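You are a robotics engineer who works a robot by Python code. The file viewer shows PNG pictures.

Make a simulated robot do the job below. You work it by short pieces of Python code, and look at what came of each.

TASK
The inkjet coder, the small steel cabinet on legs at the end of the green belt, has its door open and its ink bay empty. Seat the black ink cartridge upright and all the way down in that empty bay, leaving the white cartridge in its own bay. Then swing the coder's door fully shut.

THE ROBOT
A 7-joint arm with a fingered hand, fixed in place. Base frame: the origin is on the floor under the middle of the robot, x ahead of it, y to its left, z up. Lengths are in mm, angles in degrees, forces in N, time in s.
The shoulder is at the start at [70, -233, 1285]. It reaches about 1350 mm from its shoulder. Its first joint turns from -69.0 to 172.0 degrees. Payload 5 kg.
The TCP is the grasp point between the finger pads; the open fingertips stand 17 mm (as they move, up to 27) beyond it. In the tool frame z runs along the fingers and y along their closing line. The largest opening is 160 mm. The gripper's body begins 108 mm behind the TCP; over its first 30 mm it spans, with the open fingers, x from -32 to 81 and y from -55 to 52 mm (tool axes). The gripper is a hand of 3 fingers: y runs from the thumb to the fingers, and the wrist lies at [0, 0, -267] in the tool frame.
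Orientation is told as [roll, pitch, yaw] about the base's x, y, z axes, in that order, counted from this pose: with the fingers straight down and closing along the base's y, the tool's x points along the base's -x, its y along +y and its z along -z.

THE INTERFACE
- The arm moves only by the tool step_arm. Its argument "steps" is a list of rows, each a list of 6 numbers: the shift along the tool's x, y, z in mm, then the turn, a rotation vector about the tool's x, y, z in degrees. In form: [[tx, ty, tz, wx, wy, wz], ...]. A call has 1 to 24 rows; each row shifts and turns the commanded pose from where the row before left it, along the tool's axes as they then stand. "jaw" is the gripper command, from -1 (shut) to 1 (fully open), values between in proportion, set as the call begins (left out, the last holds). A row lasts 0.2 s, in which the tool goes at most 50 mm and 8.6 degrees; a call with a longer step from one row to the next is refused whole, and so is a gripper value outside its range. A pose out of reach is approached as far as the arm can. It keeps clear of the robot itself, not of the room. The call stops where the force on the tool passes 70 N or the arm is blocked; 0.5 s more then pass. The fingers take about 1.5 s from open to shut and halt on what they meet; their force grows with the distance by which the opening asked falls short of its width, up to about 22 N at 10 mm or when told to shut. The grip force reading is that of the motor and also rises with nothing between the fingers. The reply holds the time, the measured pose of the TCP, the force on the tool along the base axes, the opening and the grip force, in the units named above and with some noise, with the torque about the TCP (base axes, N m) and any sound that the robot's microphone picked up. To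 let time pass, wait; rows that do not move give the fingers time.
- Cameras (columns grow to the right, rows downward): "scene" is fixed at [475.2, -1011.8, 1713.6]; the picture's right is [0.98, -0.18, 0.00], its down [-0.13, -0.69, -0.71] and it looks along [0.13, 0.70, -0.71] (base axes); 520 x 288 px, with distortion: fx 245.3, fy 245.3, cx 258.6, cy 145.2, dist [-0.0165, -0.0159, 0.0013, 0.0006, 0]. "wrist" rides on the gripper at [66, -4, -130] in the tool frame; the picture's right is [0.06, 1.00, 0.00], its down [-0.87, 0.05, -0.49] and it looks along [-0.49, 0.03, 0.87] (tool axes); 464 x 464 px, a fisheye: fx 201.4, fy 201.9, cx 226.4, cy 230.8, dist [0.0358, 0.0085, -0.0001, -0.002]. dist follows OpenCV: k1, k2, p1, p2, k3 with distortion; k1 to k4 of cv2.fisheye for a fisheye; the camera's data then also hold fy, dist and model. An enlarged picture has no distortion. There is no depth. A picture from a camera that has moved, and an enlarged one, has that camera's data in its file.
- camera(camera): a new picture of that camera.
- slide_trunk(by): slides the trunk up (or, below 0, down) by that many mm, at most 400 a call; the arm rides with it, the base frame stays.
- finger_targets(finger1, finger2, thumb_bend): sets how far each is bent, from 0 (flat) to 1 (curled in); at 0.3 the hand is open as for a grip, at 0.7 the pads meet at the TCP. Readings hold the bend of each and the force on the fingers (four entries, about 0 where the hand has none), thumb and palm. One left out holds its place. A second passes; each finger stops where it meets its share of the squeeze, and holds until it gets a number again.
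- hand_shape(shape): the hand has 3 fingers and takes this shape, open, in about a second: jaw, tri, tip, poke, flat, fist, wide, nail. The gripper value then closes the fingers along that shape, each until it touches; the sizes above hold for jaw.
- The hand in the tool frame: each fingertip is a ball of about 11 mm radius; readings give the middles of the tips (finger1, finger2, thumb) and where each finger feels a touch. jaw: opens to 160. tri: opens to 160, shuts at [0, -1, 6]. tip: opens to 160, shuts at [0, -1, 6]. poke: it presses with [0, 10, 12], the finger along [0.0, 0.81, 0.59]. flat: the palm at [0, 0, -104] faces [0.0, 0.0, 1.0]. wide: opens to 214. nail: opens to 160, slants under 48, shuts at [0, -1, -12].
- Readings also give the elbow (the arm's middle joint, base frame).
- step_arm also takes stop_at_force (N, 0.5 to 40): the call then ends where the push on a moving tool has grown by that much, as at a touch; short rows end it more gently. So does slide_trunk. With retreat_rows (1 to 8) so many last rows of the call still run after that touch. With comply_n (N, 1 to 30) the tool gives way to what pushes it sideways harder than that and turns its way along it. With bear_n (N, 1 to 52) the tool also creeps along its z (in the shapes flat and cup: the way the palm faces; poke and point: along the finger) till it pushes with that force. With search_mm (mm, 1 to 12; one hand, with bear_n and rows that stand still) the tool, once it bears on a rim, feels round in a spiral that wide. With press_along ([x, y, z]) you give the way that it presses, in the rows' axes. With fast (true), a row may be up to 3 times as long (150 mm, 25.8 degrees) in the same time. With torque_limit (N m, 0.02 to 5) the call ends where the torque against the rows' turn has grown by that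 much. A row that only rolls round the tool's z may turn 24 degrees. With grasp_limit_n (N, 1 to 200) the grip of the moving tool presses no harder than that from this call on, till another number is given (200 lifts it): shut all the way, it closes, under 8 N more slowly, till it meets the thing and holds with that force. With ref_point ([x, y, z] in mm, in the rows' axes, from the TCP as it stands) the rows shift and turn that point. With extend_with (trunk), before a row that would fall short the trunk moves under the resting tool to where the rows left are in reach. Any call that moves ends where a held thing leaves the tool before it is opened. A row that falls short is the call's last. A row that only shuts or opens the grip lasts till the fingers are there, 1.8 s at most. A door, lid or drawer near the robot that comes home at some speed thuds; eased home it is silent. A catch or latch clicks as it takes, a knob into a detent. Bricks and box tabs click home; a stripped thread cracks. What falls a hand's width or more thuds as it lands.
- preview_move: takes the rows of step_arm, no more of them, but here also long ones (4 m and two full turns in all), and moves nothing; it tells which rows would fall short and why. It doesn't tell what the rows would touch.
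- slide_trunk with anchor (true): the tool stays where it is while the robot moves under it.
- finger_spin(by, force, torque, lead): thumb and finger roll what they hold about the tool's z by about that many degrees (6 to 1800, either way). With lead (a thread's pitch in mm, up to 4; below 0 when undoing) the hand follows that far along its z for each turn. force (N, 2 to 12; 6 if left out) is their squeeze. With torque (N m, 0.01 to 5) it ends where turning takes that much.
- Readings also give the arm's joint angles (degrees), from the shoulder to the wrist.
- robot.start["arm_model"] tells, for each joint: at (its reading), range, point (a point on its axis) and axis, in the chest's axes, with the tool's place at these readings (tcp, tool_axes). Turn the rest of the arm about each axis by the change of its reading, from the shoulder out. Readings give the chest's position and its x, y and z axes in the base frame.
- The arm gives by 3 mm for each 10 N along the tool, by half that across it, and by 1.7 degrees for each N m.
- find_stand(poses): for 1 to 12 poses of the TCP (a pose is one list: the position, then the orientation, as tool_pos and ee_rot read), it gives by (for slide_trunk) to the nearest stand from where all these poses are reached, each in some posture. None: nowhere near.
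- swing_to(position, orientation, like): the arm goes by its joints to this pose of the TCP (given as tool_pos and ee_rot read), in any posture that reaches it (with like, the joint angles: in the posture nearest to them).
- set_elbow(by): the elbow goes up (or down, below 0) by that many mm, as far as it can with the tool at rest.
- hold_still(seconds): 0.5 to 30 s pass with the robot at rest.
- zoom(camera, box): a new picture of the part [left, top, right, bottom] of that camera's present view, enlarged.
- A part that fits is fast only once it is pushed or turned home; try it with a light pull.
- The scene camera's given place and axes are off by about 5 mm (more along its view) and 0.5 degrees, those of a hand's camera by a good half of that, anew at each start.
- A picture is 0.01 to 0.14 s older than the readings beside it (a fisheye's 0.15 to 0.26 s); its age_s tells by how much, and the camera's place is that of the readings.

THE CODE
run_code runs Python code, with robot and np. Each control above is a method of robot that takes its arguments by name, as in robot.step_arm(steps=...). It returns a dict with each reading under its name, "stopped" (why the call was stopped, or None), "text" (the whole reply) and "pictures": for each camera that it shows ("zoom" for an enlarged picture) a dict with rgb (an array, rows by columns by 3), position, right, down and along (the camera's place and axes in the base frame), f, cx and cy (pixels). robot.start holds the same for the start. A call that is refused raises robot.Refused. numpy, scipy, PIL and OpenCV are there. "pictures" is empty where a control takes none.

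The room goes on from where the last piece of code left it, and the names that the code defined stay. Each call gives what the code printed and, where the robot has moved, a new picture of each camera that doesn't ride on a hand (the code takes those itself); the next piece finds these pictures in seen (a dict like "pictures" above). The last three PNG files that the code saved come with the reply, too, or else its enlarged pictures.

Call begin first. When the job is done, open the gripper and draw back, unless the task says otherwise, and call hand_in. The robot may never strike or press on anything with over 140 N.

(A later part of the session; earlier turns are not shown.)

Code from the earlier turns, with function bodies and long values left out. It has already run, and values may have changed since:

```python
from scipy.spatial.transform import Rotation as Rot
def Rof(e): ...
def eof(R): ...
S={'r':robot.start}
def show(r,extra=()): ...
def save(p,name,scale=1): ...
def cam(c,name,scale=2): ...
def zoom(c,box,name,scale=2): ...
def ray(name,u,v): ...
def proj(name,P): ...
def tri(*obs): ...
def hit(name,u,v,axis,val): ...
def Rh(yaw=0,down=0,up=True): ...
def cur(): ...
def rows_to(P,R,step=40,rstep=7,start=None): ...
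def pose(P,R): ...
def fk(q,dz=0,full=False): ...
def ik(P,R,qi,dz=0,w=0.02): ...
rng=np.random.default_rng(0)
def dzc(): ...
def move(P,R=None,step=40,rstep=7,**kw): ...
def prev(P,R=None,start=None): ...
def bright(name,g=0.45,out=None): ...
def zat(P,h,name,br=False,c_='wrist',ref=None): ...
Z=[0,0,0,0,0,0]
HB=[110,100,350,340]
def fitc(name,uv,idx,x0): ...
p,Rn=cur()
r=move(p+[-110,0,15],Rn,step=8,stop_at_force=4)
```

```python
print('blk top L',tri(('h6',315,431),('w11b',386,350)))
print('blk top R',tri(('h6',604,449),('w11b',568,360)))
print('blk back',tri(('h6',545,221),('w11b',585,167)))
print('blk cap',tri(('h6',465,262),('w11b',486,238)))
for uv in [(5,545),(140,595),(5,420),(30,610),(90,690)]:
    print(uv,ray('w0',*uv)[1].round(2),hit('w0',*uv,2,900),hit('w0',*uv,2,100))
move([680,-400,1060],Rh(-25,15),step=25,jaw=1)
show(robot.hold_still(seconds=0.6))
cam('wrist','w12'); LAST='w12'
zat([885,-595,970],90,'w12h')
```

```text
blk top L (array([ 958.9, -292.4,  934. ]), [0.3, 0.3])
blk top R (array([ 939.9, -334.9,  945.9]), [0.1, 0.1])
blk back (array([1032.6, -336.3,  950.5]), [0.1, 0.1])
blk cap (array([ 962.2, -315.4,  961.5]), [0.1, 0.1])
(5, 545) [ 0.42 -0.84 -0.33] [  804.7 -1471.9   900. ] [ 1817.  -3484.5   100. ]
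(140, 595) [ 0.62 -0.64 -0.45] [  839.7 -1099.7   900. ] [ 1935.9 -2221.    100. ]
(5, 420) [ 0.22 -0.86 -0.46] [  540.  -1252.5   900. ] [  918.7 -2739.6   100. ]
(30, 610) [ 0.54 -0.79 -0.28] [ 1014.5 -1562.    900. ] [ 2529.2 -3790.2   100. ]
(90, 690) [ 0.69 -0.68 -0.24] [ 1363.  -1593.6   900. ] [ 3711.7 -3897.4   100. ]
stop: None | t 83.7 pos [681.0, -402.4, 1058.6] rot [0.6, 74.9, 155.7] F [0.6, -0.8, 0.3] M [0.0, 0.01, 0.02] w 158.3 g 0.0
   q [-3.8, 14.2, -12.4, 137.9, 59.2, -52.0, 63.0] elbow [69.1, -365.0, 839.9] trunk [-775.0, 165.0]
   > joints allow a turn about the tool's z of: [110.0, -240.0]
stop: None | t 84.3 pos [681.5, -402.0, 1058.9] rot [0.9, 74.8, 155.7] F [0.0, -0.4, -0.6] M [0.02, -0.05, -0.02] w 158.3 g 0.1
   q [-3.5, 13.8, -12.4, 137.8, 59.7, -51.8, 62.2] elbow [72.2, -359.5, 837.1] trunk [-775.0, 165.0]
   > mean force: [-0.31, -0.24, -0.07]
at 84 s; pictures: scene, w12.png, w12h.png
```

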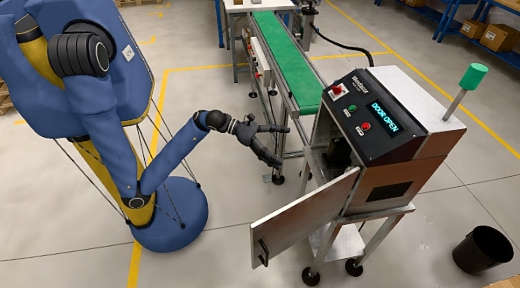

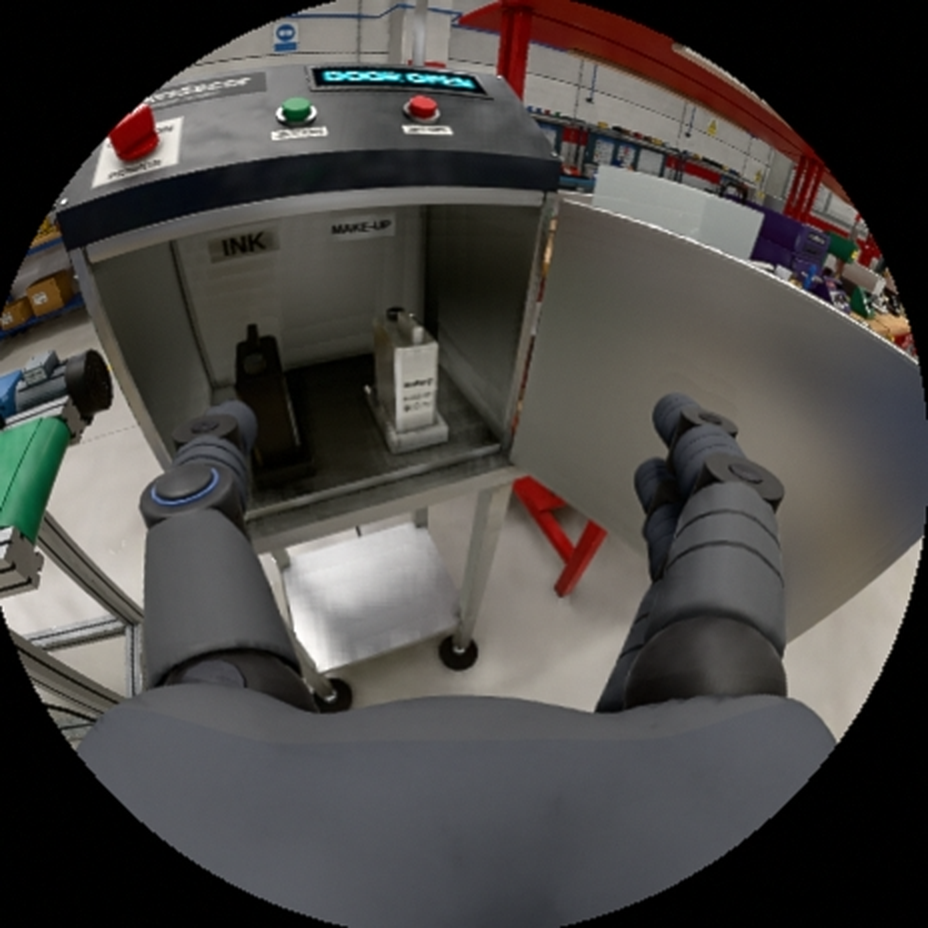

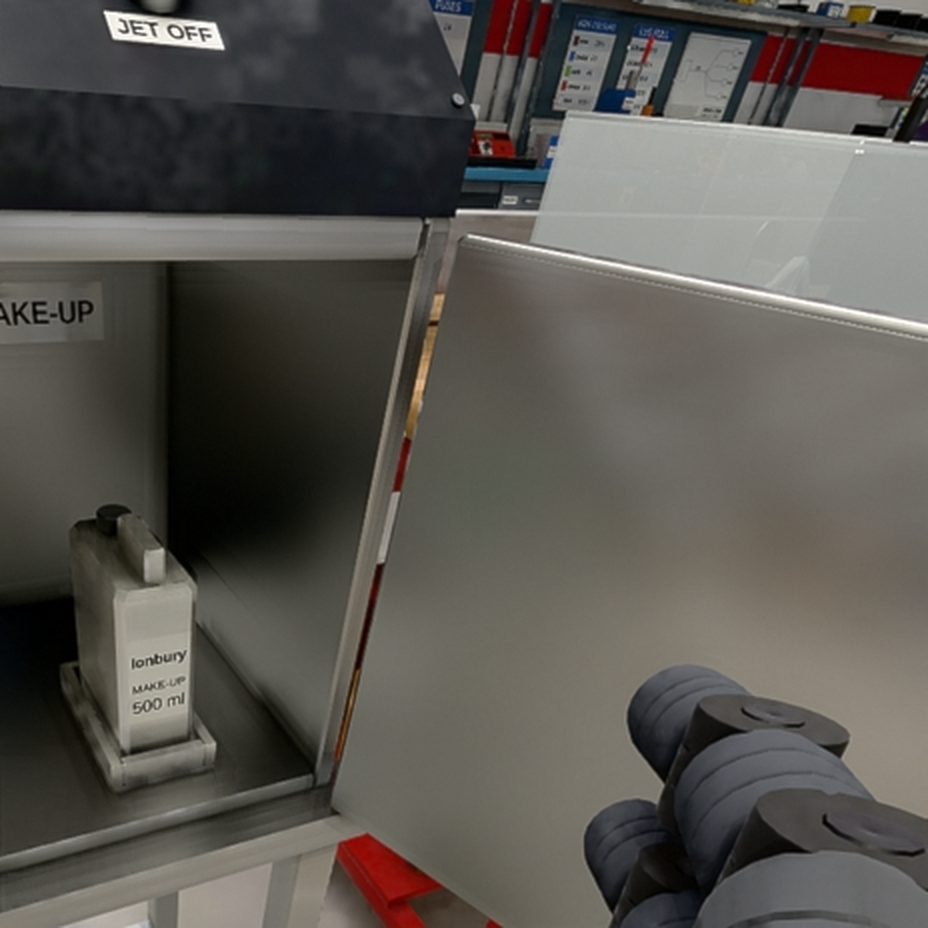

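```python
print('bench foot',hit('w12',562,595,2,0))
print('door top hinge',tri(('w12h',464,240),('w1cab',772,407)))
print('door bot hinge',tri(('w12h',332,808),('w1cab',554,740)))
prev([680,-480,1300],Rh(-50,20))
print(robot.preview_move(steps=rows_to([700,-500,1280],Rh(-45,25),100,20))['text'])
```

```text
bench foot [ 935.2 -981.1    0. ]
door top hinge (array([ 888.4, -598.5, 1112.4]), [0.1, 0.1])
door bot hinge (array([ 881.3, -592.3,  795.1]), [0.7, 0.7])
would fall short: row 2, 3 (row 2: the arm would meet the robot's body; short by 64.0 mm and 6.0 degrees; the last pose is in reach with the trunk moved by 150.0 mm; with extend_with the robot looks for a place from which the rows are in reach)
fingertips at the last pose, as now bent (base frame): [[617.0, -544.0, 1311.0], [610.0, -536.0, 1283.0], [752.0, -422.0, 1298.0]]
would fall short: row 2, 3 (row 2: the arm would meet the robot's body; short by 62.0 mm and 6.0 degrees; another posture of the arm reaches the last pose; with extend_with the robot looks for a place from which the rows are in reach)
fingertips at the last pose, as now bent (base frame): [[644.0, -570.0, 1291.0], [635.0, -561.0, 1263.0], [767.0, -436.0, 1277.0]]
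at 84 s; pictures: scene
```

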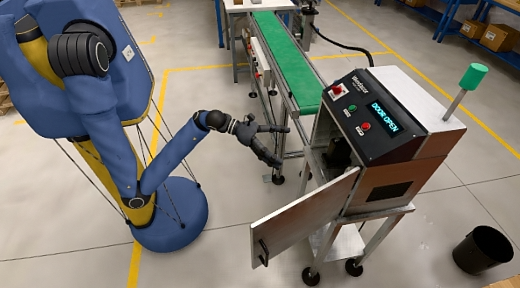

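```python
show(robot.slide_trunk(by=155))
t=robot.preview_move(steps=rows_to([660,-560,1260],Rh(-45,25),100,20))['text'];print(t)
if t.startswith('every'):
    move([660,-560,1260],Rh(-45,25),step=25,rstep=4)
show(robot.hold_still(seconds=0.6))
cam('wrist','w13'); LAST='w13'
```

```text
stop: None | t 86.7 pos [679.9, -401.2, 1212.9] rot [1.0, 75.0, 155.8] F [0.1, 0.7, 0.0] M [-0.04, -0.01, 0.02] w 158.3 g 0.1
   q [-3.6, 14.1, -12.6, 137.8, 59.9, -51.7, 62.4] elbow [75.0, -362.9, 992.3] trunk [-930.0, 10.0]
every row is in reach
fingertips at the last pose, as now bent (base frame): [[606.0, -631.0, 1272.0], [597.0, -622.0, 1244.0], [730.0, -497.0, 1258.0]]
stop: None | t 88.6 pos [662.8, -559.6, 1260.4] rot [0.4, 65.0, 135.7] F [1.0, -0.2, 0.0] M [-0.03, -0.01, 0.01] w 158.3 g 0.0
   q [21.2, -8.7, 16.7, 135.5, 82.1, -55.2, 9.3] elbow [304.5, -161.1, 1032.1] trunk [-930.0, 10.0]
   > joints allow a turn about the tool's z of: [30.0, -180.0]
stop: None | t 89.2 pos [662.9, -559.4, 1260.8] rot [0.4, 64.8, 135.5] F [0.4, 0.1, 0.6] M [0.01, 0.04, -0.04] w 158.3 g 0.0
   q [21.3, -8.8, 16.7, 135.3, 82.3, -54.8, 9.1] elbow [309.4, -156.7, 1035.0] trunk [-930.0, 10.0]
   > mean force: [0.46, 0.38, -0.32]
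at 89 s; pictures: scene, w13.png
```

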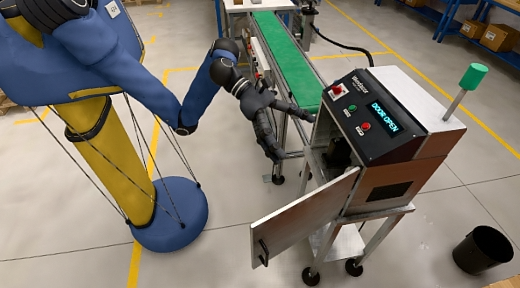

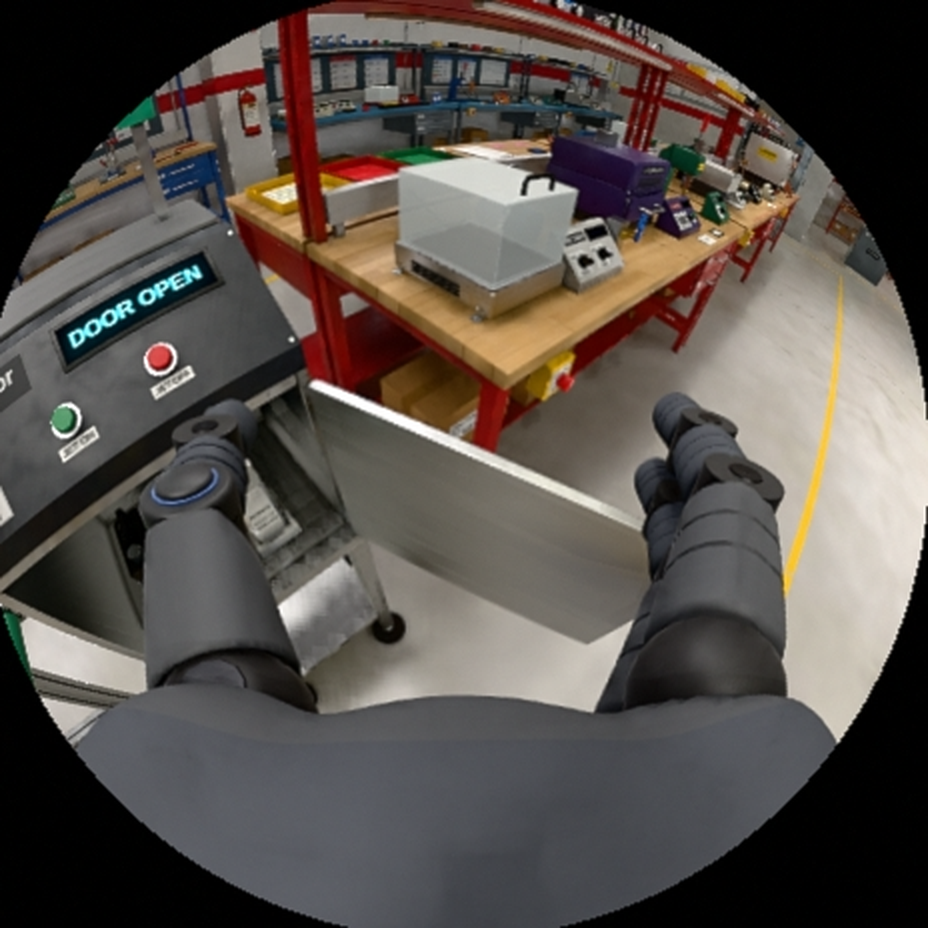

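```python
print('bench corner',hit('w13',505,378,2,900),hit('w13',505,378,2,850),hit('w13',505,378,2,950))
print('door top hinge',tri(('w12h',464,240),('w1cab',772,407),('w13',310,386)))
print('door bot free',tri(('w13',587,643),('w0',365,367)))
for uv in [(310,386),(450,450),(640,535),(314,381),(452,440),(640,521)]: print(uv,hit('w13',*uv,2,1113))
print('hinge knuckle', hit('s_bay',711,428,2,1090), hit('s_bay',711,428,1,-606))
for uv in [(232,310),(242,314),(676,72)]: print(uv,hit('s_door',*uv,2,1125))
for uv in [(270,370),(298,415),(292,478),(268,437)]: print('handle',uv,hit('s_door',*uv,1,-730),hit('s_door',*uv,1,-760))
```

```text
bench corner [ 898.7 -939.7  900. ] [ 929.9 -986.7  850. ] [ 867.4 -892.7  950. ]
door top hinge (array([ 878. , -590.1, 1115. ]), [1.1, 1.4, 0.5])
door bot free (array([ 510.1, -723.4,  799.6]), [1.2, 1.2])
(310, 386) [ 880.  -590.4 1113. ]
(450, 450) [ 736.5 -638.9 1113. ]
(640, 535) [ 578.2 -695.4 1113. ]
(314, 381) [ 883.4 -596.9 1113. ]
(452, 440) [ 743.1 -647.3 1113. ]
(640, 521) [ 585.1 -706.2 1113. ]
hinge knuckle [ 887.5 -583.4 1090. ] [ 865.7 -606.  1122.9]
(232, 310) [ 512.1 -713.3 1125. ]
(242, 314) [ 517.8 -717.  1125. ]
(676, 72) [ 875.5 -585.2 1125. ]
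handle (270, 370) [ 533.4 -730.  1067.2] [ 527.2 -760.  1136.1]
handle (298, 415) [ 554.3 -730.   984.6] [ 545.8 -760.  1062.2]
handle (292, 478) [ 552.5 -730.   860.3] [ 544.3 -760.   951.1]
handle (268, 437) [ 532.5 -730.   954.7] [ 526.4 -760.  1035.5]
at 89 s; pictures: none, as the robot has not moved
```

```python
H=np.array([888.,-602.,0])
def dvec(th): t=np.radians(th); return np.array([-np.sin(t),np.cos(t),0])
def nvec(th): t=np.radians(th); return np.array([-np.cos(t),-np.sin(t),0])
def doorpose(th,off=22,r=285,z=1050,ky=0.72,d0=25,d1=45):
    return H+r*dvec(th)+off*nvec(th)+[0,0,z], Rh(ky*max(th,0),d0+(d1-d0)*max(th,0)/109)
for dz in (255,150):
  for ky,d1 in [(0.72,45),(0.6,35)]:
    for qi in ([0,30,-15,110,10,-30,115],[30,70,-60,110,40,-30,130]):
        print('dz',dz,'ky',ky,'d1',d1)
        q=np.array(qi,float)
        for th in [0,20,40,60,80,100,116]:
            P,R=doorpose(th,ky=ky,d1=d1)
            q,e=ik(P,R,q,dz); pts=fk(q,dz,True)[2]
            print('  ',th,q.round(0),round(e,1),'el',pts[3].round(0),'wr',pts[5].round(0))
```

```text
dz 255 ky 0.72 d1 45
   0 [  5.  29. -14. 111.  -2. -47. 123.] 0.0 el [ 150. -495. 1048.] wr [ 624. -317. 1163.]
   20 [ -4.  43.  -8. 118. -24. -35. 142.] 0.0 el [  80. -615. 1126.] wr [ 543. -400. 1178.]
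   40 [-16.  56.   2. 119. -33. -15. 147.] 0.0 el [  23. -699. 1228.] wr [ 490. -506. 1193.]
   60 [-26.  64.  14. 113. -42.   6. 140.] 0.0 el [  -3. -742. 1309.] wr [ 473. -626. 1207.]
   80 [-29.  74.  15. 100. -49.  26. 127.] 0.0 el [  34. -776. 1395.] wr [ 493. -747. 1220.]
   100 [  8.  74. -12.  76. -77.  32.  97.] 0.0 el [ 130. -771. 1385.] wr [ 551. -858. 1233.]
   116 [ 72.  71. -93.  52. -82.  50.  73.] 0.1 el [ 277. -752. 1470.] wr [ 621. -930. 1243.]
dz 255 ky 0.72 d1 45
   0 [ 30.  55. -59. 111.  13. -48. 153.] 0.0 el [ 260. -675. 1247.] wr [ 624. -317. 1163.]
   20 [ 27.  69. -60. 119.   4. -33. 160.] 0.0 el [ 192. -746. 1341.] wr [ 543. -400. 1178.]
   40 [ 25.  82. -62. 120.   0. -13. 159.] 0.0 el [ 133. -785. 1447.] wr [ 490. -506. 1193.]
   60 [ 24.  91. -63. 114.  -5.  11. 154.] 0.0 el [  97. -795. 1523.] wr [ 473. -626. 1207.]
   80 [ 25.  92. -60. 102. -19.  32. 140.] 0.0 el [  92. -796. 1540.] wr [ 493. -747. 1220.]
   100 [ 39.  84. -61.  81. -55.  44. 108.] 0.0 el [ 140. -789. 1484.] wr [ 551. -858. 1233.]
   116 [ 72.  71. -93.  52. -82.  50.  73.] 0.0 el [ 277. -752. 1471.] wr [ 621. -930. 1243.]
dz 255 ky 0.6 d1 35
   0 [  5.  29. -14. 111.  -2. -47. 123.] 0.0 el [ 150. -495. 1048.] wr [ 624. -317. 1163.]
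   20 [ -5.  41.  -7. 119. -19. -36. 139.] 0.0 el [  69. -600. 1113.] wr [ 537. -391. 1170.]
   40 [-18.  53.   3. 120. -27. -18. 144.] 0.0 el [-1.000e+00 -6.810e+02  1.205e+03] wr [ 474. -493. 1178.]
   60 [-31.  59.  17. 115. -35.   3. 141.] 0.0 el [ -41. -720. 1280.] wr [ 444. -614. 1185.]
   80 [-35.  67.  23. 102. -42.  23. 132.] 0.0 el [ -21. -755. 1349.] wr [ 453. -742. 1193.]
   100 [-21.  80.   2.  84. -45.  44. 119.] 0.0 el [  72. -787. 1437.] wr [ 501. -864. 1200.]
   116 [ 39.  73. -48.  53. -82.  48.  82.] 0.1 el [ 211. -762. 1406.] wr [ 566. -950. 1205.]
dz 255 ky 0.6 d1 35
   0 [ 30.  55. -59. 111.  13. -48. 153.] 0.0 el [ 260. -675. 1247.] wr [ 624. -317. 1163.]
   20 [ 25.  68. -61. 119.   9. -35. 157.] 0.0 el [ 190. -742. 1331.] wr [ 537. -391. 1170.]
   40 [ 22.  81. -63. 121.   9. -16. 158.] 0.0 el [ 131. -783. 1436.] wr [ 474. -493. 1178.]
   60 [ 20.  91. -65. 116.   8.   6. 156.] 0.0 el [  94. -795. 1522.] wr [ 444. -614. 1185.]
   80 [ 19.  94. -64. 104.   2.  29. 151.] 0.0 el [  83. -796. 1554.] wr [ 453. -742. 1193.]
   100 [ 24.  90. -59.  86. -20.  49. 134.] 0.0 el [ 102. -795. 1518.] wr [ 501. -864. 1200.]
   116 [ 58.  78. -83.  61. -60.  60.  98.] 0.0 el [ 202. -776. 1465.] wr [ 566. -950. 1205.]
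dz 150 ky 0.72 d1 45
   0 [  9.  29.  -8. 118. -16. -57. 132.] 0.0 el [ 188. -498.  952.] wr [ 624. -317. 1163.]
   20 [  2.  45.  -2. 125. -40. -41. 157.] 0.0 el [ 120. -630. 1038.] wr [ 543. -400. 1178.]
   40 [-12.  54.  13. 125. -49. -18. 157.] 0.0 el [  42. -694. 1112.] wr [ 490. -506. 1193.]
   60 [-21.  59.  27. 118. -60.   4. 147.] 0.0 el [   5. -722. 1164.] wr [ 473. -626. 1207.]
   80 [-23.  68.  29. 104. -69.  22. 129.] 0.0 el [  26. -761. 1244.] wr [ 493. -747. 1220.]
   100 [  5.  78.  -2.  82. -82.  34. 103.] 0.0 el [ 118. -783. 1322.] wr [ 551. -858. 1233.]
   116 [  97.   75. -116.   60.  -82.   54.   79.] 0.1 el [ 253. -766. 1441.] wr [ 621. -930. 1243.]
dz 150 ky 0.72 d1 45
   0 [ 34.  59. -53. 118.  -3. -55. 164.] 0.0 el [ 270. -696. 1184.] wr [ 624. -317. 1163.]
   20 [ 29.  73. -51. 125. -10. -37. 170.] 0.0 el [ 185. -761. 1276.] wr [ 543. -400. 1178.]
   40 [ 25.  88. -53. 126.  -8. -14. 168.] 0.0 el [ 112. -794. 1401.] wr [ 490. -506. 1193.]
   60 [ 24.  98. -56. 120.  -8.  12. 161.] 0.0 el [  70. -794. 1488.] wr [ 473. -626. 1207.]
   80 [ 22. 100. -51. 107. -19.  34. 147.] 0.0 el [  68. -791. 1507.] wr [ 493. -747. 1220.]
   100 [-23. 107. -17.  90. -17.  55. 135.] 0.0 el [ 164. -773. 1564.] wr [ 551. -858. 1233.]
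   116 [-46. 115.  -5.  74.  -9.  70. 130.] 0.0 el [ 268. -742. 1573.] wr [ 621. -930. 1243.]
dz 150 ky 0.6 d1 35
   0 [  9.  29.  -8. 118. -16. -57. 132.] 0.0 el [ 188. -498.  952.] wr [ 624. -317. 1163.]
   20 [  0.  43.  -1. 125. -36. -43. 153.] 0.0 el [ 109. -613. 1021.] wr [ 537. -391. 1170.]
   40 [-14.  51.  15. 127. -44. -22. 155.] 0.0 el [  19. -673. 1088.] wr [ 474. -493. 1178.]
   60 [-25.  54.  30. 121. -53.   0. 148.] 0.0 el [ -34. -697. 1133.] wr [ 444. -614. 1185.]
   80 [-28.  61.  36. 107. -62.  19. 134.] 0.0 el [ -25. -733. 1194.] wr [ 453. -742. 1193.]
   100 [-28.  77.  26.  88. -63.  40. 118.] 0.0 el [  47. -783. 1318.] wr [ 501. -864. 1200.]
   116 [-54.  98.  25.  72. -41.  65. 118.] 0.0 el [ 170. -786. 1465.] wr [ 566. -950. 1205.]
dz 150 ky 0.6 d1 35
   0 [ 34.  59. -53. 118.  -3. -55. 164.] 0.0 el [ 270. -696. 1184.] wr [ 624. -317. 1163.]
   20 [ 30.  73. -54. 126.  -4. -40. 168.] 0.0 el [ 187. -761. 1276.] wr [ 537. -391. 1170.]
   40 [ 26.  88. -58. 128.   1. -19. 166.] 0.0 el [ 111. -793. 1397.] wr [ 474. -493. 1178.]
   60 [ 24.  99. -62. 122.   4.   6. 163.] 0.0 el [  65. -793. 1492.] wr [ 444. -614. 1185.]
   80 [ 22. 102. -61. 110.   1.  30. 157.] 0.0 el [  54. -789. 1523.] wr [ 453. -742. 1193.]
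   100 [ 17.  98. -49.  93. -17.  51. 141.] 0.0 el [  80. -793. 1490.] wr [ 501. -864. 1200.]
   116 [ 53.  81. -62.  64. -77.  53.  93.] 0.0 el [ 177. -783. 1376.] wr [ 566. -950. 1205.]
at 89 s; pictures: none, as the robot has not moved
```

```python
def dp(th,off=22,z=1050): return doorpose(th,off=off,r=255,z=z,ky=0.66,d0=22,d1=40)
def sim(qa,qb):
    for s in np.linspace(0,1,9):
        p,r,pts=fk(qa+(qb-qa)*s,dzc(),True); print('  ',round(s,2),p.round(0),r[:,2].round(2),'wr',pts[5].round(0),'el',pts[3].round(0))
qc=np.array(S['r']['joint angles'])
P1,R1=np.array([680,-470,1250.]),Rh(5,25)
q1,e=ik(P1,R1,np.array([0,70,-25,135,15,-50,135]),dzc()); print(q1.round(0),e); sim(qc,q1)
P2,R2=dp(109,off=75,z=1220)
q2,e=ik(P2,R2,np.array([0,90,-30,95,-20,40,130]),dzc()); print(P2,q2.round(0),e); sim(q1,q2)
print('direct'); sim(qc,q2)
```

```text
[ 122.  100. -145.  135.   -2.  -35.  170.] 13.475136332451054
   0.0 [ 659. -556. 1263.] [ 0.64 -0.64 -0.42] wr [ 488. -385. 1376.] el [ 306. -158. 1034.]
   0.12 [ 756. -472. 1567.] [ 0.82 -0.57  0.1 ] wr [ 538. -321. 1541.] el [ 414. -277. 1096.]
   0.25 [ 752. -314. 1777.] [ 0.81 -0.3   0.51] wr [ 537. -234. 1642.] el [ 485. -395. 1195.]
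   0.38 [ 724. -154. 1845.] [0.74 0.05 0.67] wr [ 528. -168. 1665.] el [ 506. -507. 1311.]
   0.5 [ 729.  -69. 1794.] [0.73 0.33 0.6 ] wr [ 535. -158. 1634.] el [ 474. -609. 1424.]
   0.62 [ 767.  -99. 1682.] [0.82 0.44 0.38] wr [ 550. -215. 1581.] el [ 392. -695. 1512.]
   0.75 [ 792. -226. 1552.] [0.93 0.35 0.12] wr [ 544. -320. 1521.] el [ 275. -758. 1555.]
   0.88 [ 762. -380. 1409.] [ 0.97  0.18 -0.14] wr [ 502. -428. 1447.] el [ 144. -791. 1543.]
   1.0 [ 677. -470. 1246.] [ 0.92  0.08 -0.39] wr [ 432. -491. 1350.] el [  27. -791. 1475.]
[ 671.31037481 -755.93377256 1220.        ] [-36. 109.  -3.  74. -14.  70. 139.] 0.01569265201178343
   0.0 [ 677. -470. 1246.] [ 0.92  0.08 -0.39] wr [ 432. -491. 1350.] el [  27. -791. 1475.]
   0.12 [ 677. -542. 1207.] [ 0.89  0.12 -0.44] wr [ 440. -574. 1324.] el [   2. -791. 1501.]
   0.25 [ 665. -616. 1181.] [ 0.85  0.17 -0.5 ] wr [ 439. -661. 1314.] el [ -12. -790. 1538.]
   0.38 [ 649. -685. 1172.] [ 0.79  0.23 -0.56] wr [ 436. -746. 1322.] el [ -11. -789. 1581.]
   0.5 [ 636. -740. 1178.] [ 0.72  0.3  -0.62] wr [ 442. -820. 1344.] el [   7. -786. 1624.]
   0.62 [ 632. -776. 1194.] [ 0.63  0.39 -0.67] wr [ 464. -879. 1373.] el [  42. -782. 1660.]
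   0.75 [ 640. -788. 1211.] [ 0.52  0.49 -0.7 ] wr [ 502. -919. 1398.] el [  92. -777. 1682.]
   0.88 [ 655. -780. 1221.] [ 0.38  0.61 -0.7 ] wr [ 553. -942. 1407.] el [ 151. -771. 1685.]
   1.0 [ 671. -756. 1220.] [ 0.24  0.73 -0.64] wr [ 608. -950. 1391.] el [ 211. -764. 1666.]
direct
   0.0 [ 659. -556. 1263.] [ 0.64 -0.64 -0.42] wr [ 488. -385. 1376.] el [ 306. -158. 1034.]
   0.12 [ 636. -690. 1312.] [ 0.44 -0.88 -0.15] wr [ 517. -454. 1351.] el [ 242. -301. 1008.]
   0.25 [ 653. -754. 1393.] [ 0.42 -0.87  0.27] wr [ 541. -523. 1321.] el [ 170. -439. 1025.]
   0.38 [ 708. -750. 1442.] [ 0.57 -0.59  0.58] wr [ 557. -594. 1288.] el [ 105. -565. 1086.]
   0.5 [ 769. -711. 1423.] [ 0.78 -0.15  0.61] wr [ 562. -671. 1260.] el [  61. -668. 1183.]
   0.62 [ 796. -680. 1345.] [0.89 0.28 0.36] wr [ 559. -754. 1249.] el [  47. -744. 1304.]
   0.75 [ 774. -683. 1254.] [ 0.81  0.58 -0.04] wr [ 557. -838. 1265.] el [  69. -786. 1435.]
   0.88 [ 719. -717. 1204.] [ 0.56  0.72 -0.41] wr [ 569. -908. 1314.] el [ 126. -793. 1561.]
   1.0 [ 671. -756. 1220.] [ 0.24  0.73 -0.64] wr [ 608. -950. 1391.] el [ 211. -764. 1666.]
at 89 s; pictures: none, as the robot has not moved
```

```python
def prevway(way):
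    st=cur(); rows=[]
    for P,R in way:
        rr=rows_to(P,R,150,30,start=st); rows+=rr; st=(np.array(P,float),R)
    print(len(rows),robot.preview_move(steps=rows)['text'])
show(robot.step_arm(steps=[Z]*2,jaw=-0.95),('fingertips',))
way=[([720,-560,1260],Rh(0,28)),([680,-740,1250],Rh(40,35)),dp(109,off=75,z=1220),dp(109,off=75)]+[dp(t) for t in (100,80,60,40,20,0)]
prevway(way)
```

```text
stop: None | t 94.9 pos [661.3, -557.9, 1261.9] rot [0.4, 64.8, 135.5] F [0.3, 0.2, -0.2] M [-0.03, 0.0, 0.0] w 4.0 g 0.1
   q [21.3, -8.8, 16.7, 135.3, 82.3, -54.8, 9.1] elbow [309.4, -156.7, 1035.0] trunk [-930.0, 10.0]
   fingertips [[15.1, 10.6, 6.1], [-15.1, 11.8, 5.9], [-0.3, -13.3, 4.3]]
   > mean force: [-0.01, -0.04, 0.19]
   > joints allow a turn about the tool's z of: [30.0, -180.0]
14 would fall short: row 3, 4, 5, 6, 7, 8, 9, 10, 11, 12, 14 (row 3: joint 6 at its end (1 is at the shoulder); short by 56.0 mm and 13.0 degrees; another posture of the arm reaches the last pose; with extend_with the robot looks for a place from which the rows are in reach)
fingertips at the last pose, as now bent (base frame): [[878.0, -359.0, 1061.0], [867.0, -360.0, 1033.0], [871.0, -335.0, 1048.0]]
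at 95 s; pictures: scene
```

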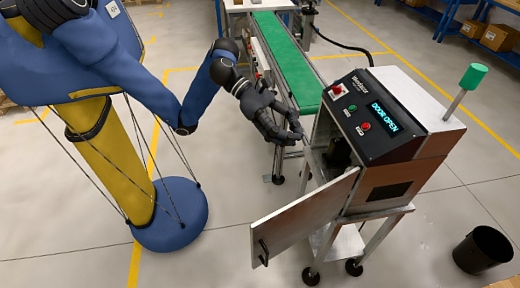

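```python
qc=np.array(S['r']['joint angles'])
P2,R2=dp(109,off=80,z=1250)
best=[]
for k in range(25):
    q2,e=ik(P2,R2,np.array([10,85,-30,75,-40,55,115])+rng.normal(0,15,7),dzc())
    if e<1: best.append(q2)
best.sort(key=lambda q:fk(q,dzc(),True)[2][3][2])
for q in best[::3]: print(q.round(0),fk(q,dzc(),True)[2][3].round(0))
q2=min(best,key=lambda q:abs(fk(q,dzc(),True)[2][3][2]-1560)); print(q2.round(0)); sim(qc,q2)
```

```text
[ 104.   78. -113.   60.  -82.   57.   91.] [ 223. -775. 1562.]
[ 104.   78. -113.   60.  -82.   57.   91.] [ 223. -775. 1562.]
[ 104.   78. -113.   60.  -82.   57.   91.] [ 223. -775. 1562.]
[ 104.   78. -113.   60.  -82.   57.   91.] [ 223. -775. 1562.]
[-35. 108.   4.  72. -32.  71. 127.] [ 204. -766. 1662.]
[-35. 108.   2.  72. -30.  71. 128.] [ 204. -766. 1665.]
[-34. 109.   1.  73. -27.  71. 130.] [ 204. -765. 1668.]
[-34. 109.  -1.  73. -24.  71. 133.] [ 205. -764. 1672.]
[-33. 111.  -6.  74. -13.  72. 141.] [ 208. -760. 1684.]
[ 104.   78. -113.   60.  -82.   57.   91.]
   0.0 [ 659. -556. 1263.] [ 0.64 -0.64 -0.42] wr [ 488. -385. 1376.] el [ 306. -158. 1034.]
   0.12 [ 802. -513. 1529.] [ 0.72 -0.68  0.1 ] wr [ 609. -330. 1503.] el [ 397. -253. 1082.]
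   0.25 [ 883. -338. 1749.] [ 0.71 -0.36  0.61] wr [ 694. -242. 1587.] el [ 465. -348. 1155.]
   0.38 [ 931. -119. 1802.] [0.62 0.21 0.76] wr [ 766. -176. 1601.] el [ 503. -440. 1245.]
   0.5 [ 985.   -3. 1680.] [0.56 0.7  0.45] wr [ 836. -189. 1559.] el [ 508. -528. 1341.]
   0.62 [1029.  -82. 1485.] [ 0.52  0.85 -0.07] wr [ 890. -309. 1503.] el [ 476. -608. 1432.]
   0.75 [ 999. -316. 1331.] [ 0.43  0.75 -0.5 ] wr [ 886. -517. 1464.] el [ 413. -678. 1505.]
   0.88 [ 865. -576. 1261.] [ 0.28  0.67 -0.69] wr [ 791. -754. 1444.] el [ 326. -735. 1551.]
   1.0 [ 673. -761. 1250.] [ 0.24  0.73 -0.64] wr [ 609. -955. 1421.] el [ 223. -775. 1562.]
at 95 s; pictures: none, as the robot has not moved
```

```python
w=[([710,-580,1270],Rh(-5,30))]
prevway(w)
move(*w[0],step=25,rstep=4)
```

```text
2 would fall short: row 1, 2 (row 1: the arm would meet the robot's body; short by 7.0 mm and 5.0 degrees; another posture of the arm reaches the last pose; with extend_with the robot looks for a place from which the rows are in reach)
fingertips at the last pose, as now bent (base frame): [[722.0, -593.0, 1279.0], [707.0, -593.0, 1253.0], [715.0, -569.0, 1267.0]]
stop: None | t 96.3 pos [679.1, -568.3, 1263.4] rot [1.6, 63.2, 151.2] F [0.3, 0.5, -0.3] M [-0.03, 0.01, -0.01] w 3.5 g 0.1
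   q [31.0, -12.8, 32.5, 134.8, 84.3, -73.1, -16.0] elbow [380.9, -131.2, 1083.1] trunk [-930.0, 10.0]
   > out of reach, approached as far as the arm can: row 5 (row 5: the arm would meet the robot's body; short by 5.0 mm and 4.0 degrees)
   > joints allow a turn about the tool's z of: [0.0, -170.0]
at 96 s; pictures: scene
```

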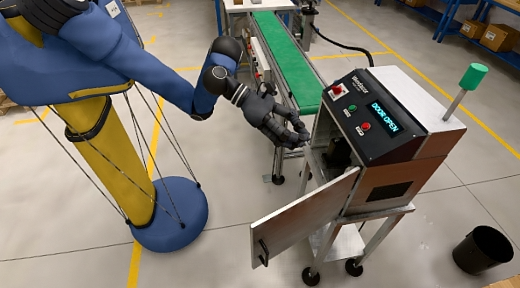

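```python
qc=np.array(S['r']['joint angles'])
qa=np.array([3,15,0,130,45,-50,60.])
qb=np.array([0,50,-5,125,10,-40,115.])
qd=np.array([-10,85,-5,105,-15,10,135.])
qe=np.array([-35,108,2,72,-30,71,128.])
for a,b in [(qc,qa),(qa,qb),(qb,qd),(qd,qe)]:
    print(b); sim(a,b)
```

```text
[  3.  15.   0. 130.  45. -50.  60.]
   0.0 [ 676. -564. 1267.] [ 0.77 -0.46 -0.45] wr [ 470. -442. 1386.] el [ 382. -128. 1083.]
   0.12 [ 674. -584. 1275.] [ 0.74 -0.52 -0.43] wr [ 476. -447. 1390.] el [ 357. -160. 1061.]
   0.25 [ 675. -598. 1286.] [ 0.72 -0.57 -0.4 ] wr [ 483. -447. 1393.] el [ 330. -191. 1042.]
   0.38 [ 681. -604. 1296.] [ 0.71 -0.61 -0.36] wr [ 492. -442. 1391.] el [ 300. -223. 1026.]
   0.5 [ 691. -602. 1305.] [ 0.71 -0.63 -0.3 ] wr [ 501. -434. 1386.] el [ 269. -255. 1014.]
   0.62 [ 704. -591. 1310.] [ 0.73 -0.64 -0.25] wr [ 509. -422. 1376.] el [ 237. -286. 1005.]
   0.75 [ 719. -571. 1309.] [ 0.76 -0.62 -0.2 ] wr [ 516. -406. 1361.] el [ 204. -317.  999.]
   0.88 [ 734. -542. 1300.] [ 0.8  -0.58 -0.15] wr [ 520. -388. 1341.] el [ 170. -348.  998.]
   1.0 [ 747. -506. 1282.] [ 0.85 -0.52 -0.12] wr [ 521. -369. 1315.] el [ 137. -379. 1000.]
[  0.  50.  -5. 125.  10. -40. 115.]
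   0.0 [ 747. -506. 1282.] [ 0.85 -0.52 -0.12] wr [ 521. -369. 1315.] el [ 137. -379. 1000.]
   0.12 [ 760. -507. 1300.] [ 0.87 -0.48 -0.07] wr [ 527. -378. 1318.] el [ 133. -419. 1012.]
   0.25 [ 771. -505. 1315.] [ 0.9  -0.44 -0.03] wr [ 532. -387. 1322.] el [ 129. -459. 1027.]
   0.38 [ 782. -500. 1326.] [ 0.92 -0.39  0.01] wr [ 537. -396. 1324.] el [ 125. -497. 1045.]
   0.5 [ 792. -494. 1333.] [ 0.94 -0.34  0.03] wr [ 541. -404. 1326.] el [ 121. -534. 1066.]
   0.62 [ 801. -487. 1337.] [ 0.96 -0.28  0.03] wr [ 545. -413. 1328.] el [ 117. -569. 1090.]
   0.75 [ 809. -481. 1336.] [ 0.98 -0.22  0.03] wr [ 549. -423. 1328.] el [ 114. -602. 1116.]
   0.88 [ 815. -475. 1331.] [ 0.99 -0.16  0.01] wr [ 551. -433. 1329.] el [ 111. -633. 1145.]
   1.0 [ 818. -470. 1323.] [ 0.99 -0.1  -0.02] wr [ 553. -443. 1330.] el [ 108. -661. 1176.]
[-10.  85.  -5. 105. -15.  10. 135.]
   0.0 [ 818. -470. 1323.] [ 0.99 -0.1  -0.02] wr [ 553. -443. 1330.] el [ 108. -661. 1176.]
   0.12 [ 826. -478. 1312.] [ 1.   -0.03 -0.03] wr [ 560. -471. 1319.] el [ 101. -688. 1209.]
   0.25 [ 831. -486. 1299.] [ 1.    0.05 -0.05] wr [ 565. -500. 1312.] el [  96. -712. 1244.]
   0.38 [ 833. -495. 1284.] [ 0.99  0.13 -0.08] wr [ 570. -531. 1307.] el [  92. -733. 1281.]
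   0.5 [ 832. -506. 1268.] [ 0.97  0.21 -0.14] wr [ 573. -562. 1305.] el [  89. -751. 1319.]
   0.62 [ 827. -519. 1253.] [ 0.94  0.28 -0.2 ] wr [ 576. -594. 1307.] el [  89. -766. 1359.]
   0.75 [ 818. -535. 1239.] [ 0.9   0.34 -0.28] wr [ 579. -627. 1312.] el [  90. -778. 1399.]
   0.88 [ 807. -553. 1227.] [ 0.85  0.4  -0.36] wr [ 581. -659. 1322.] el [  94. -787. 1440.]
   1.0 [ 793. -572. 1219.] [ 0.78  0.44 -0.44] wr [ 584. -690. 1335.] el [  99. -792. 1482.]
[-35. 108.   2.  72. -30.  71. 128.]
   0.0 [ 793. -572. 1219.] [ 0.78  0.44 -0.44] wr [ 584. -690. 1335.] el [  99. -792. 1482.]
   0.12 [ 776. -603. 1200.] [ 0.72  0.48 -0.5 ] wr [ 584. -732. 1332.] el [ 102. -794. 1508.]
   0.25 [ 758. -634. 1188.] [ 0.66  0.52 -0.55] wr [ 583. -773. 1334.] el [ 108. -795. 1534.]
   0.38 [ 739. -663. 1182.] [ 0.58  0.56 -0.59] wr [ 583. -811. 1339.] el [ 118. -794. 1559.]
   0.5 [ 720. -690. 1182.] [ 0.51  0.59 -0.62] wr [ 583. -848. 1348.] el [ 130. -791. 1583.]
   0.62 [ 703. -714. 1189.] [ 0.44  0.63 -0.64] wr [ 585. -881. 1361.] el [ 144. -787. 1606.]
   0.75 [ 688. -735. 1203.] [ 0.37  0.66 -0.65] wr [ 589. -911. 1377.] el [ 161. -782. 1626.]
   0.88 [ 677. -752. 1221.] [ 0.3   0.69 -0.65] wr [ 596. -937. 1396.] el [ 181. -775. 1645.]
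   1.0 [ 669. -765. 1245.] [ 0.24  0.73 -0.64] wr [ 605. -959. 1416.] el [ 202. -767. 1661.]
at 96 s; pictures: none, as the robot has not moved
```

```python
qa=np.array([-3,15,0,132,45,-45,60.])
qb=np.array([-14,55,-8,134,12,-42,118.])
qd=np.array([-22,92,-5,110,-15,10,135.])
qe=np.array([-35,109,2,73,-30,70,128.])
ok=True
for a,b in [(qc,qa),(qa,qb),(qb,qd),(qd,qe)]:
    ps=np.array([fk(a+(b-a)*s,dzc())[0] for s in np.linspace(0,1,20)])
    print(b,ps.min(0).round(0),ps.max(0).round(0))
    ok&=ps[:,0].max()<780 and ps[:,2].min()>1180
print(ok)
if ok:
    for b in (qa,qb,qd,qe):
        P,R=fk(b,dzc()); R=Rot.from_matrix(R).as_matrix()
        r=robot.swing_to(position=[float(v) for v in P],orientation=[float(v) for v in eof(R)],like=[float(v) for v in b]); show(r)
        if r['stopped']: break
    robot.hold_still(seconds=0.5)
    cam('wrist','w14')
```

```text
[ -3.  15.   0. 132.  45. -45.  60.] [ 662. -611. 1256.] [ 710. -507. 1291.]
[-14.  55.  -8. 134.  12. -42. 118.] [ 710. -507. 1216.] [ 731. -395. 1279.]
[-22.  92.  -5. 110. -15.  10. 135.] [ 707. -529. 1123.] [ 733. -395. 1216.]
[-35. 109.   2.  73. -30.  70. 128.] [ 674. -756. 1119.] [ 707. -529. 1247.]
False
at 96 s; pictures: none, as the robot has not moved
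```

```python
qb=np.array([-10,60,-8,134,12,-48,120.])
qd=np.array([-13,98,-3,112,-15,8,135.])
qe=np.array([-34,110,2,73,-30,70,128.])
ok=True
for a,b in [(qc,qa),(qa,qb),(qb,qd),(qd,qe)]:
    ps=np.array([fk(a+(b-a)*s,dzc())[0] for s in np.linspace(0,1,20)])
    print(b,ps.min(0).round(0),ps.max(0).round(0))
    ok&=ps[:,0].max()<780 and ps[:,2].min()>1180
print(ok)
if ok:
    for b in (qa,qb,qd,qe):
        P,R=fk(b,dzc()); R=Rot.from_matrix(R).as_matrix()
        r=robot.swing_to(position=[float(v) for v in P],orientation=[float(v) for v in eof(R)],like=[float(v) for v in b]); show(r)
        if r['stopped']: break
    robot.hold_still(seconds=0.5)
    cam('wrist','w14')
```

```text
[ -3.  15.   0. 132.  45. -45.  60.] [ 662. -611. 1256.] [ 710. -507. 1291.]
[-10.  60.  -8. 134.  12. -48. 120.] [ 710. -507. 1256.] [ 741. -430. 1296.]
[-13.  98.  -3. 112. -15.   8. 135.] [ 732. -522. 1259.] [ 783. -430. 1282.]
[-34. 110.   2.  73. -30.  70. 128.] [ 684. -754. 1228.] [ 777. -522. 1282.]
False
at 96 s; pictures: none, as the robot has not moved
```

```python
for b in (qa,qb,qd,qe):
    P,R=fk(b,dzc()); R=Rot.from_matrix(R).as_matrix()
    r=robot.swing_to(position=[float(v) for v in P],orientation=[float(v) for v in eof(R)],like=[float(v) for v in b]); show(r)
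    if r['stopped']: break
robot.hold_still(seconds=0.5)
cam('wrist','w14')
prevway([dp(109,off=75,z=1220),dp(109,off=75)]+[dp(t) for t in (100,80,60,40,20,0)])
```

```text
Traceback (most recent call last):
  File "code42", line 4, in <module>
    r=robot.swing_to(position=[float(v) for v in P],orientation=[float(v) for v in eof(R)],like=[float(v) for v in b]); show(r)
Refused: it found no way there; nothing moved
at 96 s; pictures: scene
```

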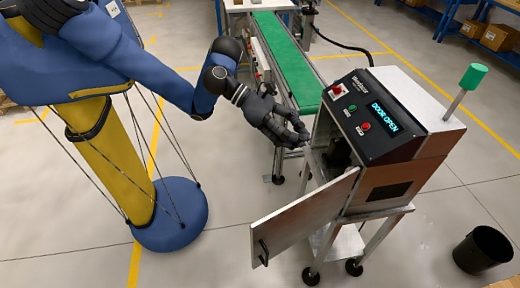

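```python
print(b)
show(robot.set_elbow(by=-70))
prevway([([662,-559,1260],Rh(-45,25)),([690,-420,1230],Rh(-25,15))])
```

```text
[ -3.  15.   0. 132.  45. -45.  60.]
stop: None | t 96.8 pos [679.2, -567.9, 1263.0] rot [1.7, 63.1, 151.1] F [0.2, 0.5, -0.5] M [-0.03, -0.01, -0.01] w 3.5 g 0.0
   q [31.0, -12.8, 32.5, 134.8, 84.5, -73.0, -16.1] elbow [380.9, -131.9, 1082.5] trunk [-930.0, 10.0]
   > out of reach, approached as far as the arm can: row 1
2 would fall short: row 1, 2 (row 1: the arm would meet the robot's body; short by 20.0 mm and 14.0 degrees; another posture of the arm reaches the last pose; with extend_with the robot looks for a place from which the rows are in reach)
fingertips at the last pose, as now bent (base frame): [[694.0, -435.0, 1244.0], [687.0, -432.0, 1215.0], [700.0, -408.0, 1230.0]]
at 97 s; pictures: scene
```

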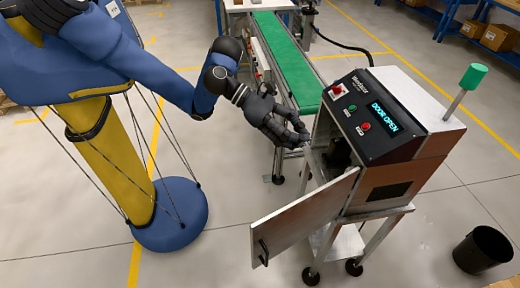

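```python
p,Rn=cur()
def pv(P,R): return robot.preview_move(steps=rows_to(P,R,15,3))['text'].split('\n')[0][:170]
for nm,P,R in [('+x',p+[50,0,0],Rn),('-z',p+[0,0,-50],Rn),('+y',p+[0,60,0],Rn),('-y',p+[0,-60,0],Rn),('+z',p+[0,0,50],Rn),('level',p,Rh(-30,10)),('back',[662,-559,1260],Rh(-45,25)),('+y-z',p+[10,100,-50],Rh(-28,15))]:
    print(nm,pv(P,R))
```

```text
+x every row is in reach
-z would fall short: row 1, 2, 3, 4 (row 1: the arm would meet the robot's body; short by 11.0 mm and 0.0 degrees; another posture of the arm reaches the last pose; with ext
+y would fall short: row 1, 2, 3, 4 (row 1: the arm would meet the robot's body; short by 14.0 mm and 0.0 degrees; another posture of the arm reaches the last pose; with ext
-y every row is in reach
+z would fall short: row 1, 2, 3, 4 (row 1: the arm would meet the robot's body; short by 13.0 mm and 0.0 degrees; another posture of the arm reaches the last pose; with ext
level every row is in reach
back would fall short: row 1, 2, 3, 4, 5 (row 1: the arm would meet the robot's body; short by 4.0 mm and 3.0 degrees; another posture of the arm reaches the last pose; with e
+y-z would fall short: row 1, 2, 3, 4, 5, 6, 7, 8 (row 1: the arm would meet the robot's body; short by 14.0 mm and 2.0 degrees; another posture of the arm reaches the last po
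at 97 s; pictures: scene
```

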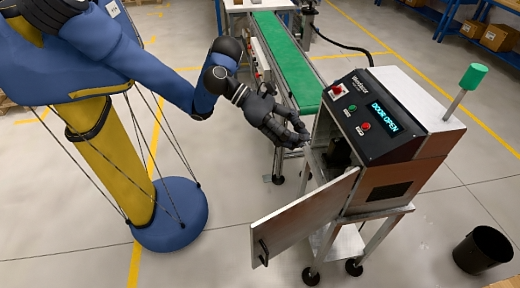

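```python
P,R=[725,-620,1265],Rh(-35,14)
t=pv(P,R); print(t)
if t.startswith('every'):
    move(P,R,step=15,rstep=3)
    qc=np.array(S['r']['joint angles']); sim(qc,qa); sim(qc,qb)
```

```text
would fall short: row 1 (row 1: the arm would meet the robot's body; short by 7.0 mm and 1.0 degrees; another posture of the arm reaches the last pose; with extend_with t
at 97 s; pictures: scene
```

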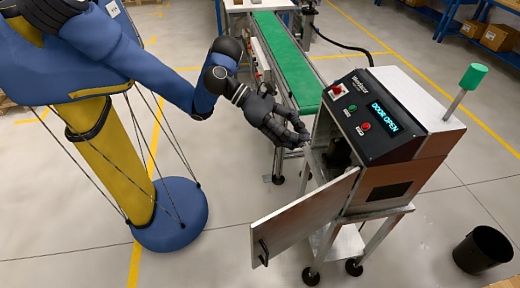

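```python
def gomove(P,R,**kw):
    t=pv(P,R); print(t)
    if t.startswith('every'):
        return move(P,R,step=15,rstep=3,**kw)
p,Rn=cur()
gomove(p+[45,0,0],Rn)
p,Rn=cur()
gomove(p+[0,-40,0],Rh(-33,12))
qc=np.array(S['r']['joint angles']); sim(qc,qa)
```

```text
every row is in reach
stop: None | t 98.5 pos [723.9, -568.1, 1263.7] rot [1.1, 63.3, 150.7] F [0.1, -0.1, -0.4] M [0.0, -0.03, 0.01] w 3.5 g 0.1
   q [27.1, -10.2, 27.1, 130.1, 69.7, -71.6, 6.1] elbow [353.9, -151.5, 1061.5] trunk [-930.0, 10.0]
   > joints allow a turn about the tool's z of: [10.0, -360.0]
every row is in reach
stop: None | t 101.8 pos [724.2, -606.7, 1263.6] rot [-0.2, 77.8, 147.0] F [0.0, 0.6, 0.2] M [0.04, -0.01, 0.0] w 3.5 g 0.1
   q [10.4, -6.3, 32.5, 129.0, 6.5, -55.8, 74.2] elbow [203.3, -194.2, 995.5] trunk [-930.0, 10.0]
   > joints allow a turn about the tool's z of: [10.0, -290.0]
   0.0 [ 722. -602. 1267.] [ 0.82 -0.53 -0.21] wr [ 503. -461. 1322.] el [ 203. -192.  994.]
   0.12 [ 725. -595. 1278.] [ 0.82 -0.54 -0.18] wr [ 505. -452. 1326.] el [ 189. -216.  990.]
   0.25 [ 727. -586. 1285.] [ 0.83 -0.54 -0.16] wr [ 506. -441. 1326.] el [ 174. -239.  986.]
   0.38 [ 728. -574. 1289.] [ 0.83 -0.54 -0.14] wr [ 507. -430. 1325.] el [ 158. -263.  985.]
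   0.5 [ 727. -562. 1289.] [ 0.83 -0.54 -0.12] wr [ 506. -417. 1321.] el [ 143. -286.  984.]
   0.62 [ 726. -549. 1286.] [ 0.83 -0.54 -0.11] wr [ 503. -404. 1315.] el [ 127. -310.  985.]
   0.75 [ 723. -535. 1279.] [ 0.84 -0.54 -0.1 ] wr [ 499. -391. 1306.] el [ 111. -333.  987.]
   0.88 [ 717. -521. 1269.] [ 0.84 -0.54 -0.1 ] wr [ 493. -378. 1295.] el [  96. -356.  991.]
   1.0 [ 710. -507. 1256.] [ 0.84 -0.53 -0.1 ] wr [ 486. -365. 1283.] el [  80. -379.  996.]
at 102 s; pictures: scene
```

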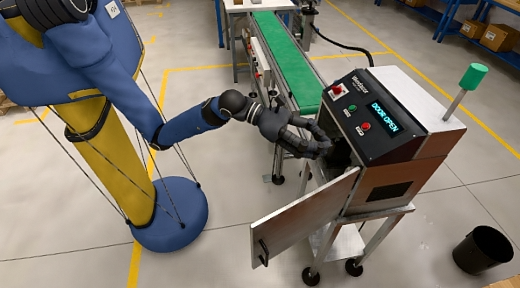

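```python
for b in (qa,qb,qd,qe):
    P,R=fk(b,dzc()); R=Rot.from_matrix(R).as_matrix()
    try: r=robot.swing_to(position=[float(v) for v in P],orientation=[float(v) for v in eof(R)],like=[float(v) for v in b]); show(r)
    except robot.Refused as ex: print('refused',b,ex); break
    if r['stopped'] or np.abs(np.array(r['joint angles'])-b).max()>25: print('halt'); break
robot.hold_still(seconds=0.5)
cam('wrist','w14')
prevway([dp(109,off=75,z=1220),dp(109,off=75)]+[dp(t) for t in (100,80,60,40,20,0)])
```

```text
stop: None | t 106.2 pos [711.0, -506.1, 1256.8] rot [69.6, 73.4, -141.7] F [-0.7, 0.2, 0.9] M [0.02, -0.02, 0.02] w 3.5 g 0.1
   q [3.3, 41.3, -25.3, 131.7, 75.4, -49.3, 65.0] elbow [129.8, -592.0, 1110.2] trunk [-930.0, 10.0]
halt
12 would fall short: row 6 (row 6: joint 1 at its end (1 is at the shoulder); short by 17.0 mm and 0.0 degrees; another posture of the arm reaches the last pose; with extend_with the robot looks for a place from which the rows are in reach)
fingertips at the last pose, as now bent (base frame): [[877.0, -362.0, 1060.0], [866.0, -362.0, 1032.0], [870.0, -335.0, 1047.0]]
at 107 s; pictures: scene, w14.png
```

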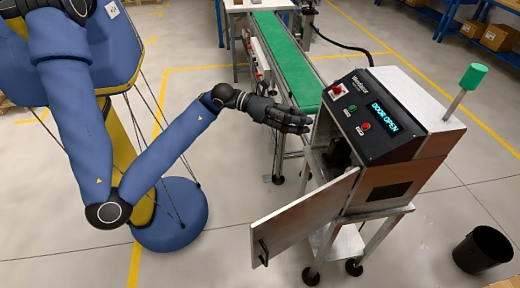

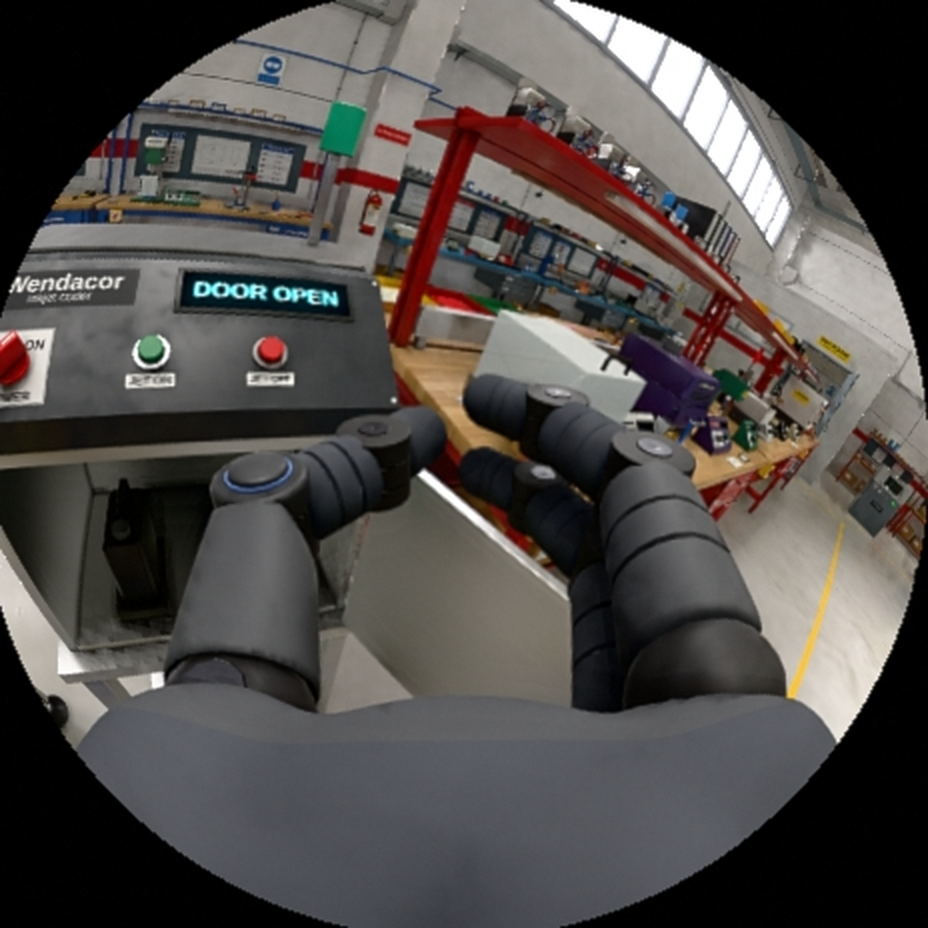

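```python
def pv(P,R): return robot.preview_move(steps=rows_to(P,R,40,8))['text'].split('\n')[0][:170]
def gomove(P,R,step=20,rstep=4,**kw):
    t=pv(P,R); print(t)
    if t.startswith('every'):
        return move(P,R,step=step,rstep=rstep,**kw)
r=gomove([730,-570,1260],Rh(5,28))
if r: r=gomove(*dp(109,off=80,z=1230))
robot.hold_still(seconds=0.5)
cam('wrist','w15')
prevway([dp(109,off=75)]+[dp(t) for t in (100,90,80,70,60,50,40,30,20,10,0)])
```

```text
every row is in reach
stop: None | t 109.7 pos [728.6, -569.0, 1259.8] rot [0.4, 61.9, -174.6] F [-0.4, -1.1, -0.6] M [0.01, -0.01, -0.03] w 3.4 g 0.1
   q [-17.6, 62.5, 26.1, 124.2, -43.1, -27.6, 172.7] elbow [26.2, -742.6, 1297.6] trunk [-930.0, 10.0]
   > joints allow a turn about the tool's z of: [0.0, -350.0]
every row is in reach
stop: None | t 114.1 pos [672.4, -763.5, 1228.7] rot [-0.1, 50.4, -108.3] F [0.3, -0.7, -1.1] M [0.02, -0.02, -0.02] w 3.4 g 0.1
   q [-38.4, 105.8, 9.8, 72.0, -40.1, 68.1, 120.6] elbow [197.9, -771.8, 1645.6] trunk [-930.0, 10.0]
   > joints allow a turn about the tool's z of: [70.0, -360.0]
13 would fall short: row 2 (row 2: joint 1 at its end (1 is at the shoulder); short by 19.0 mm and 0.0 degrees; another posture of the arm reaches the last pose; with extend_with the robot looks for a place from which the rows are in reach)
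fingertips at the last pose, as now bent (base frame): [[879.0, -360.0, 1060.0], [868.0, -360.0, 1032.0], [871.0, -333.0, 1047.0]]
at 115 s; pictures: scene, w15.png
```

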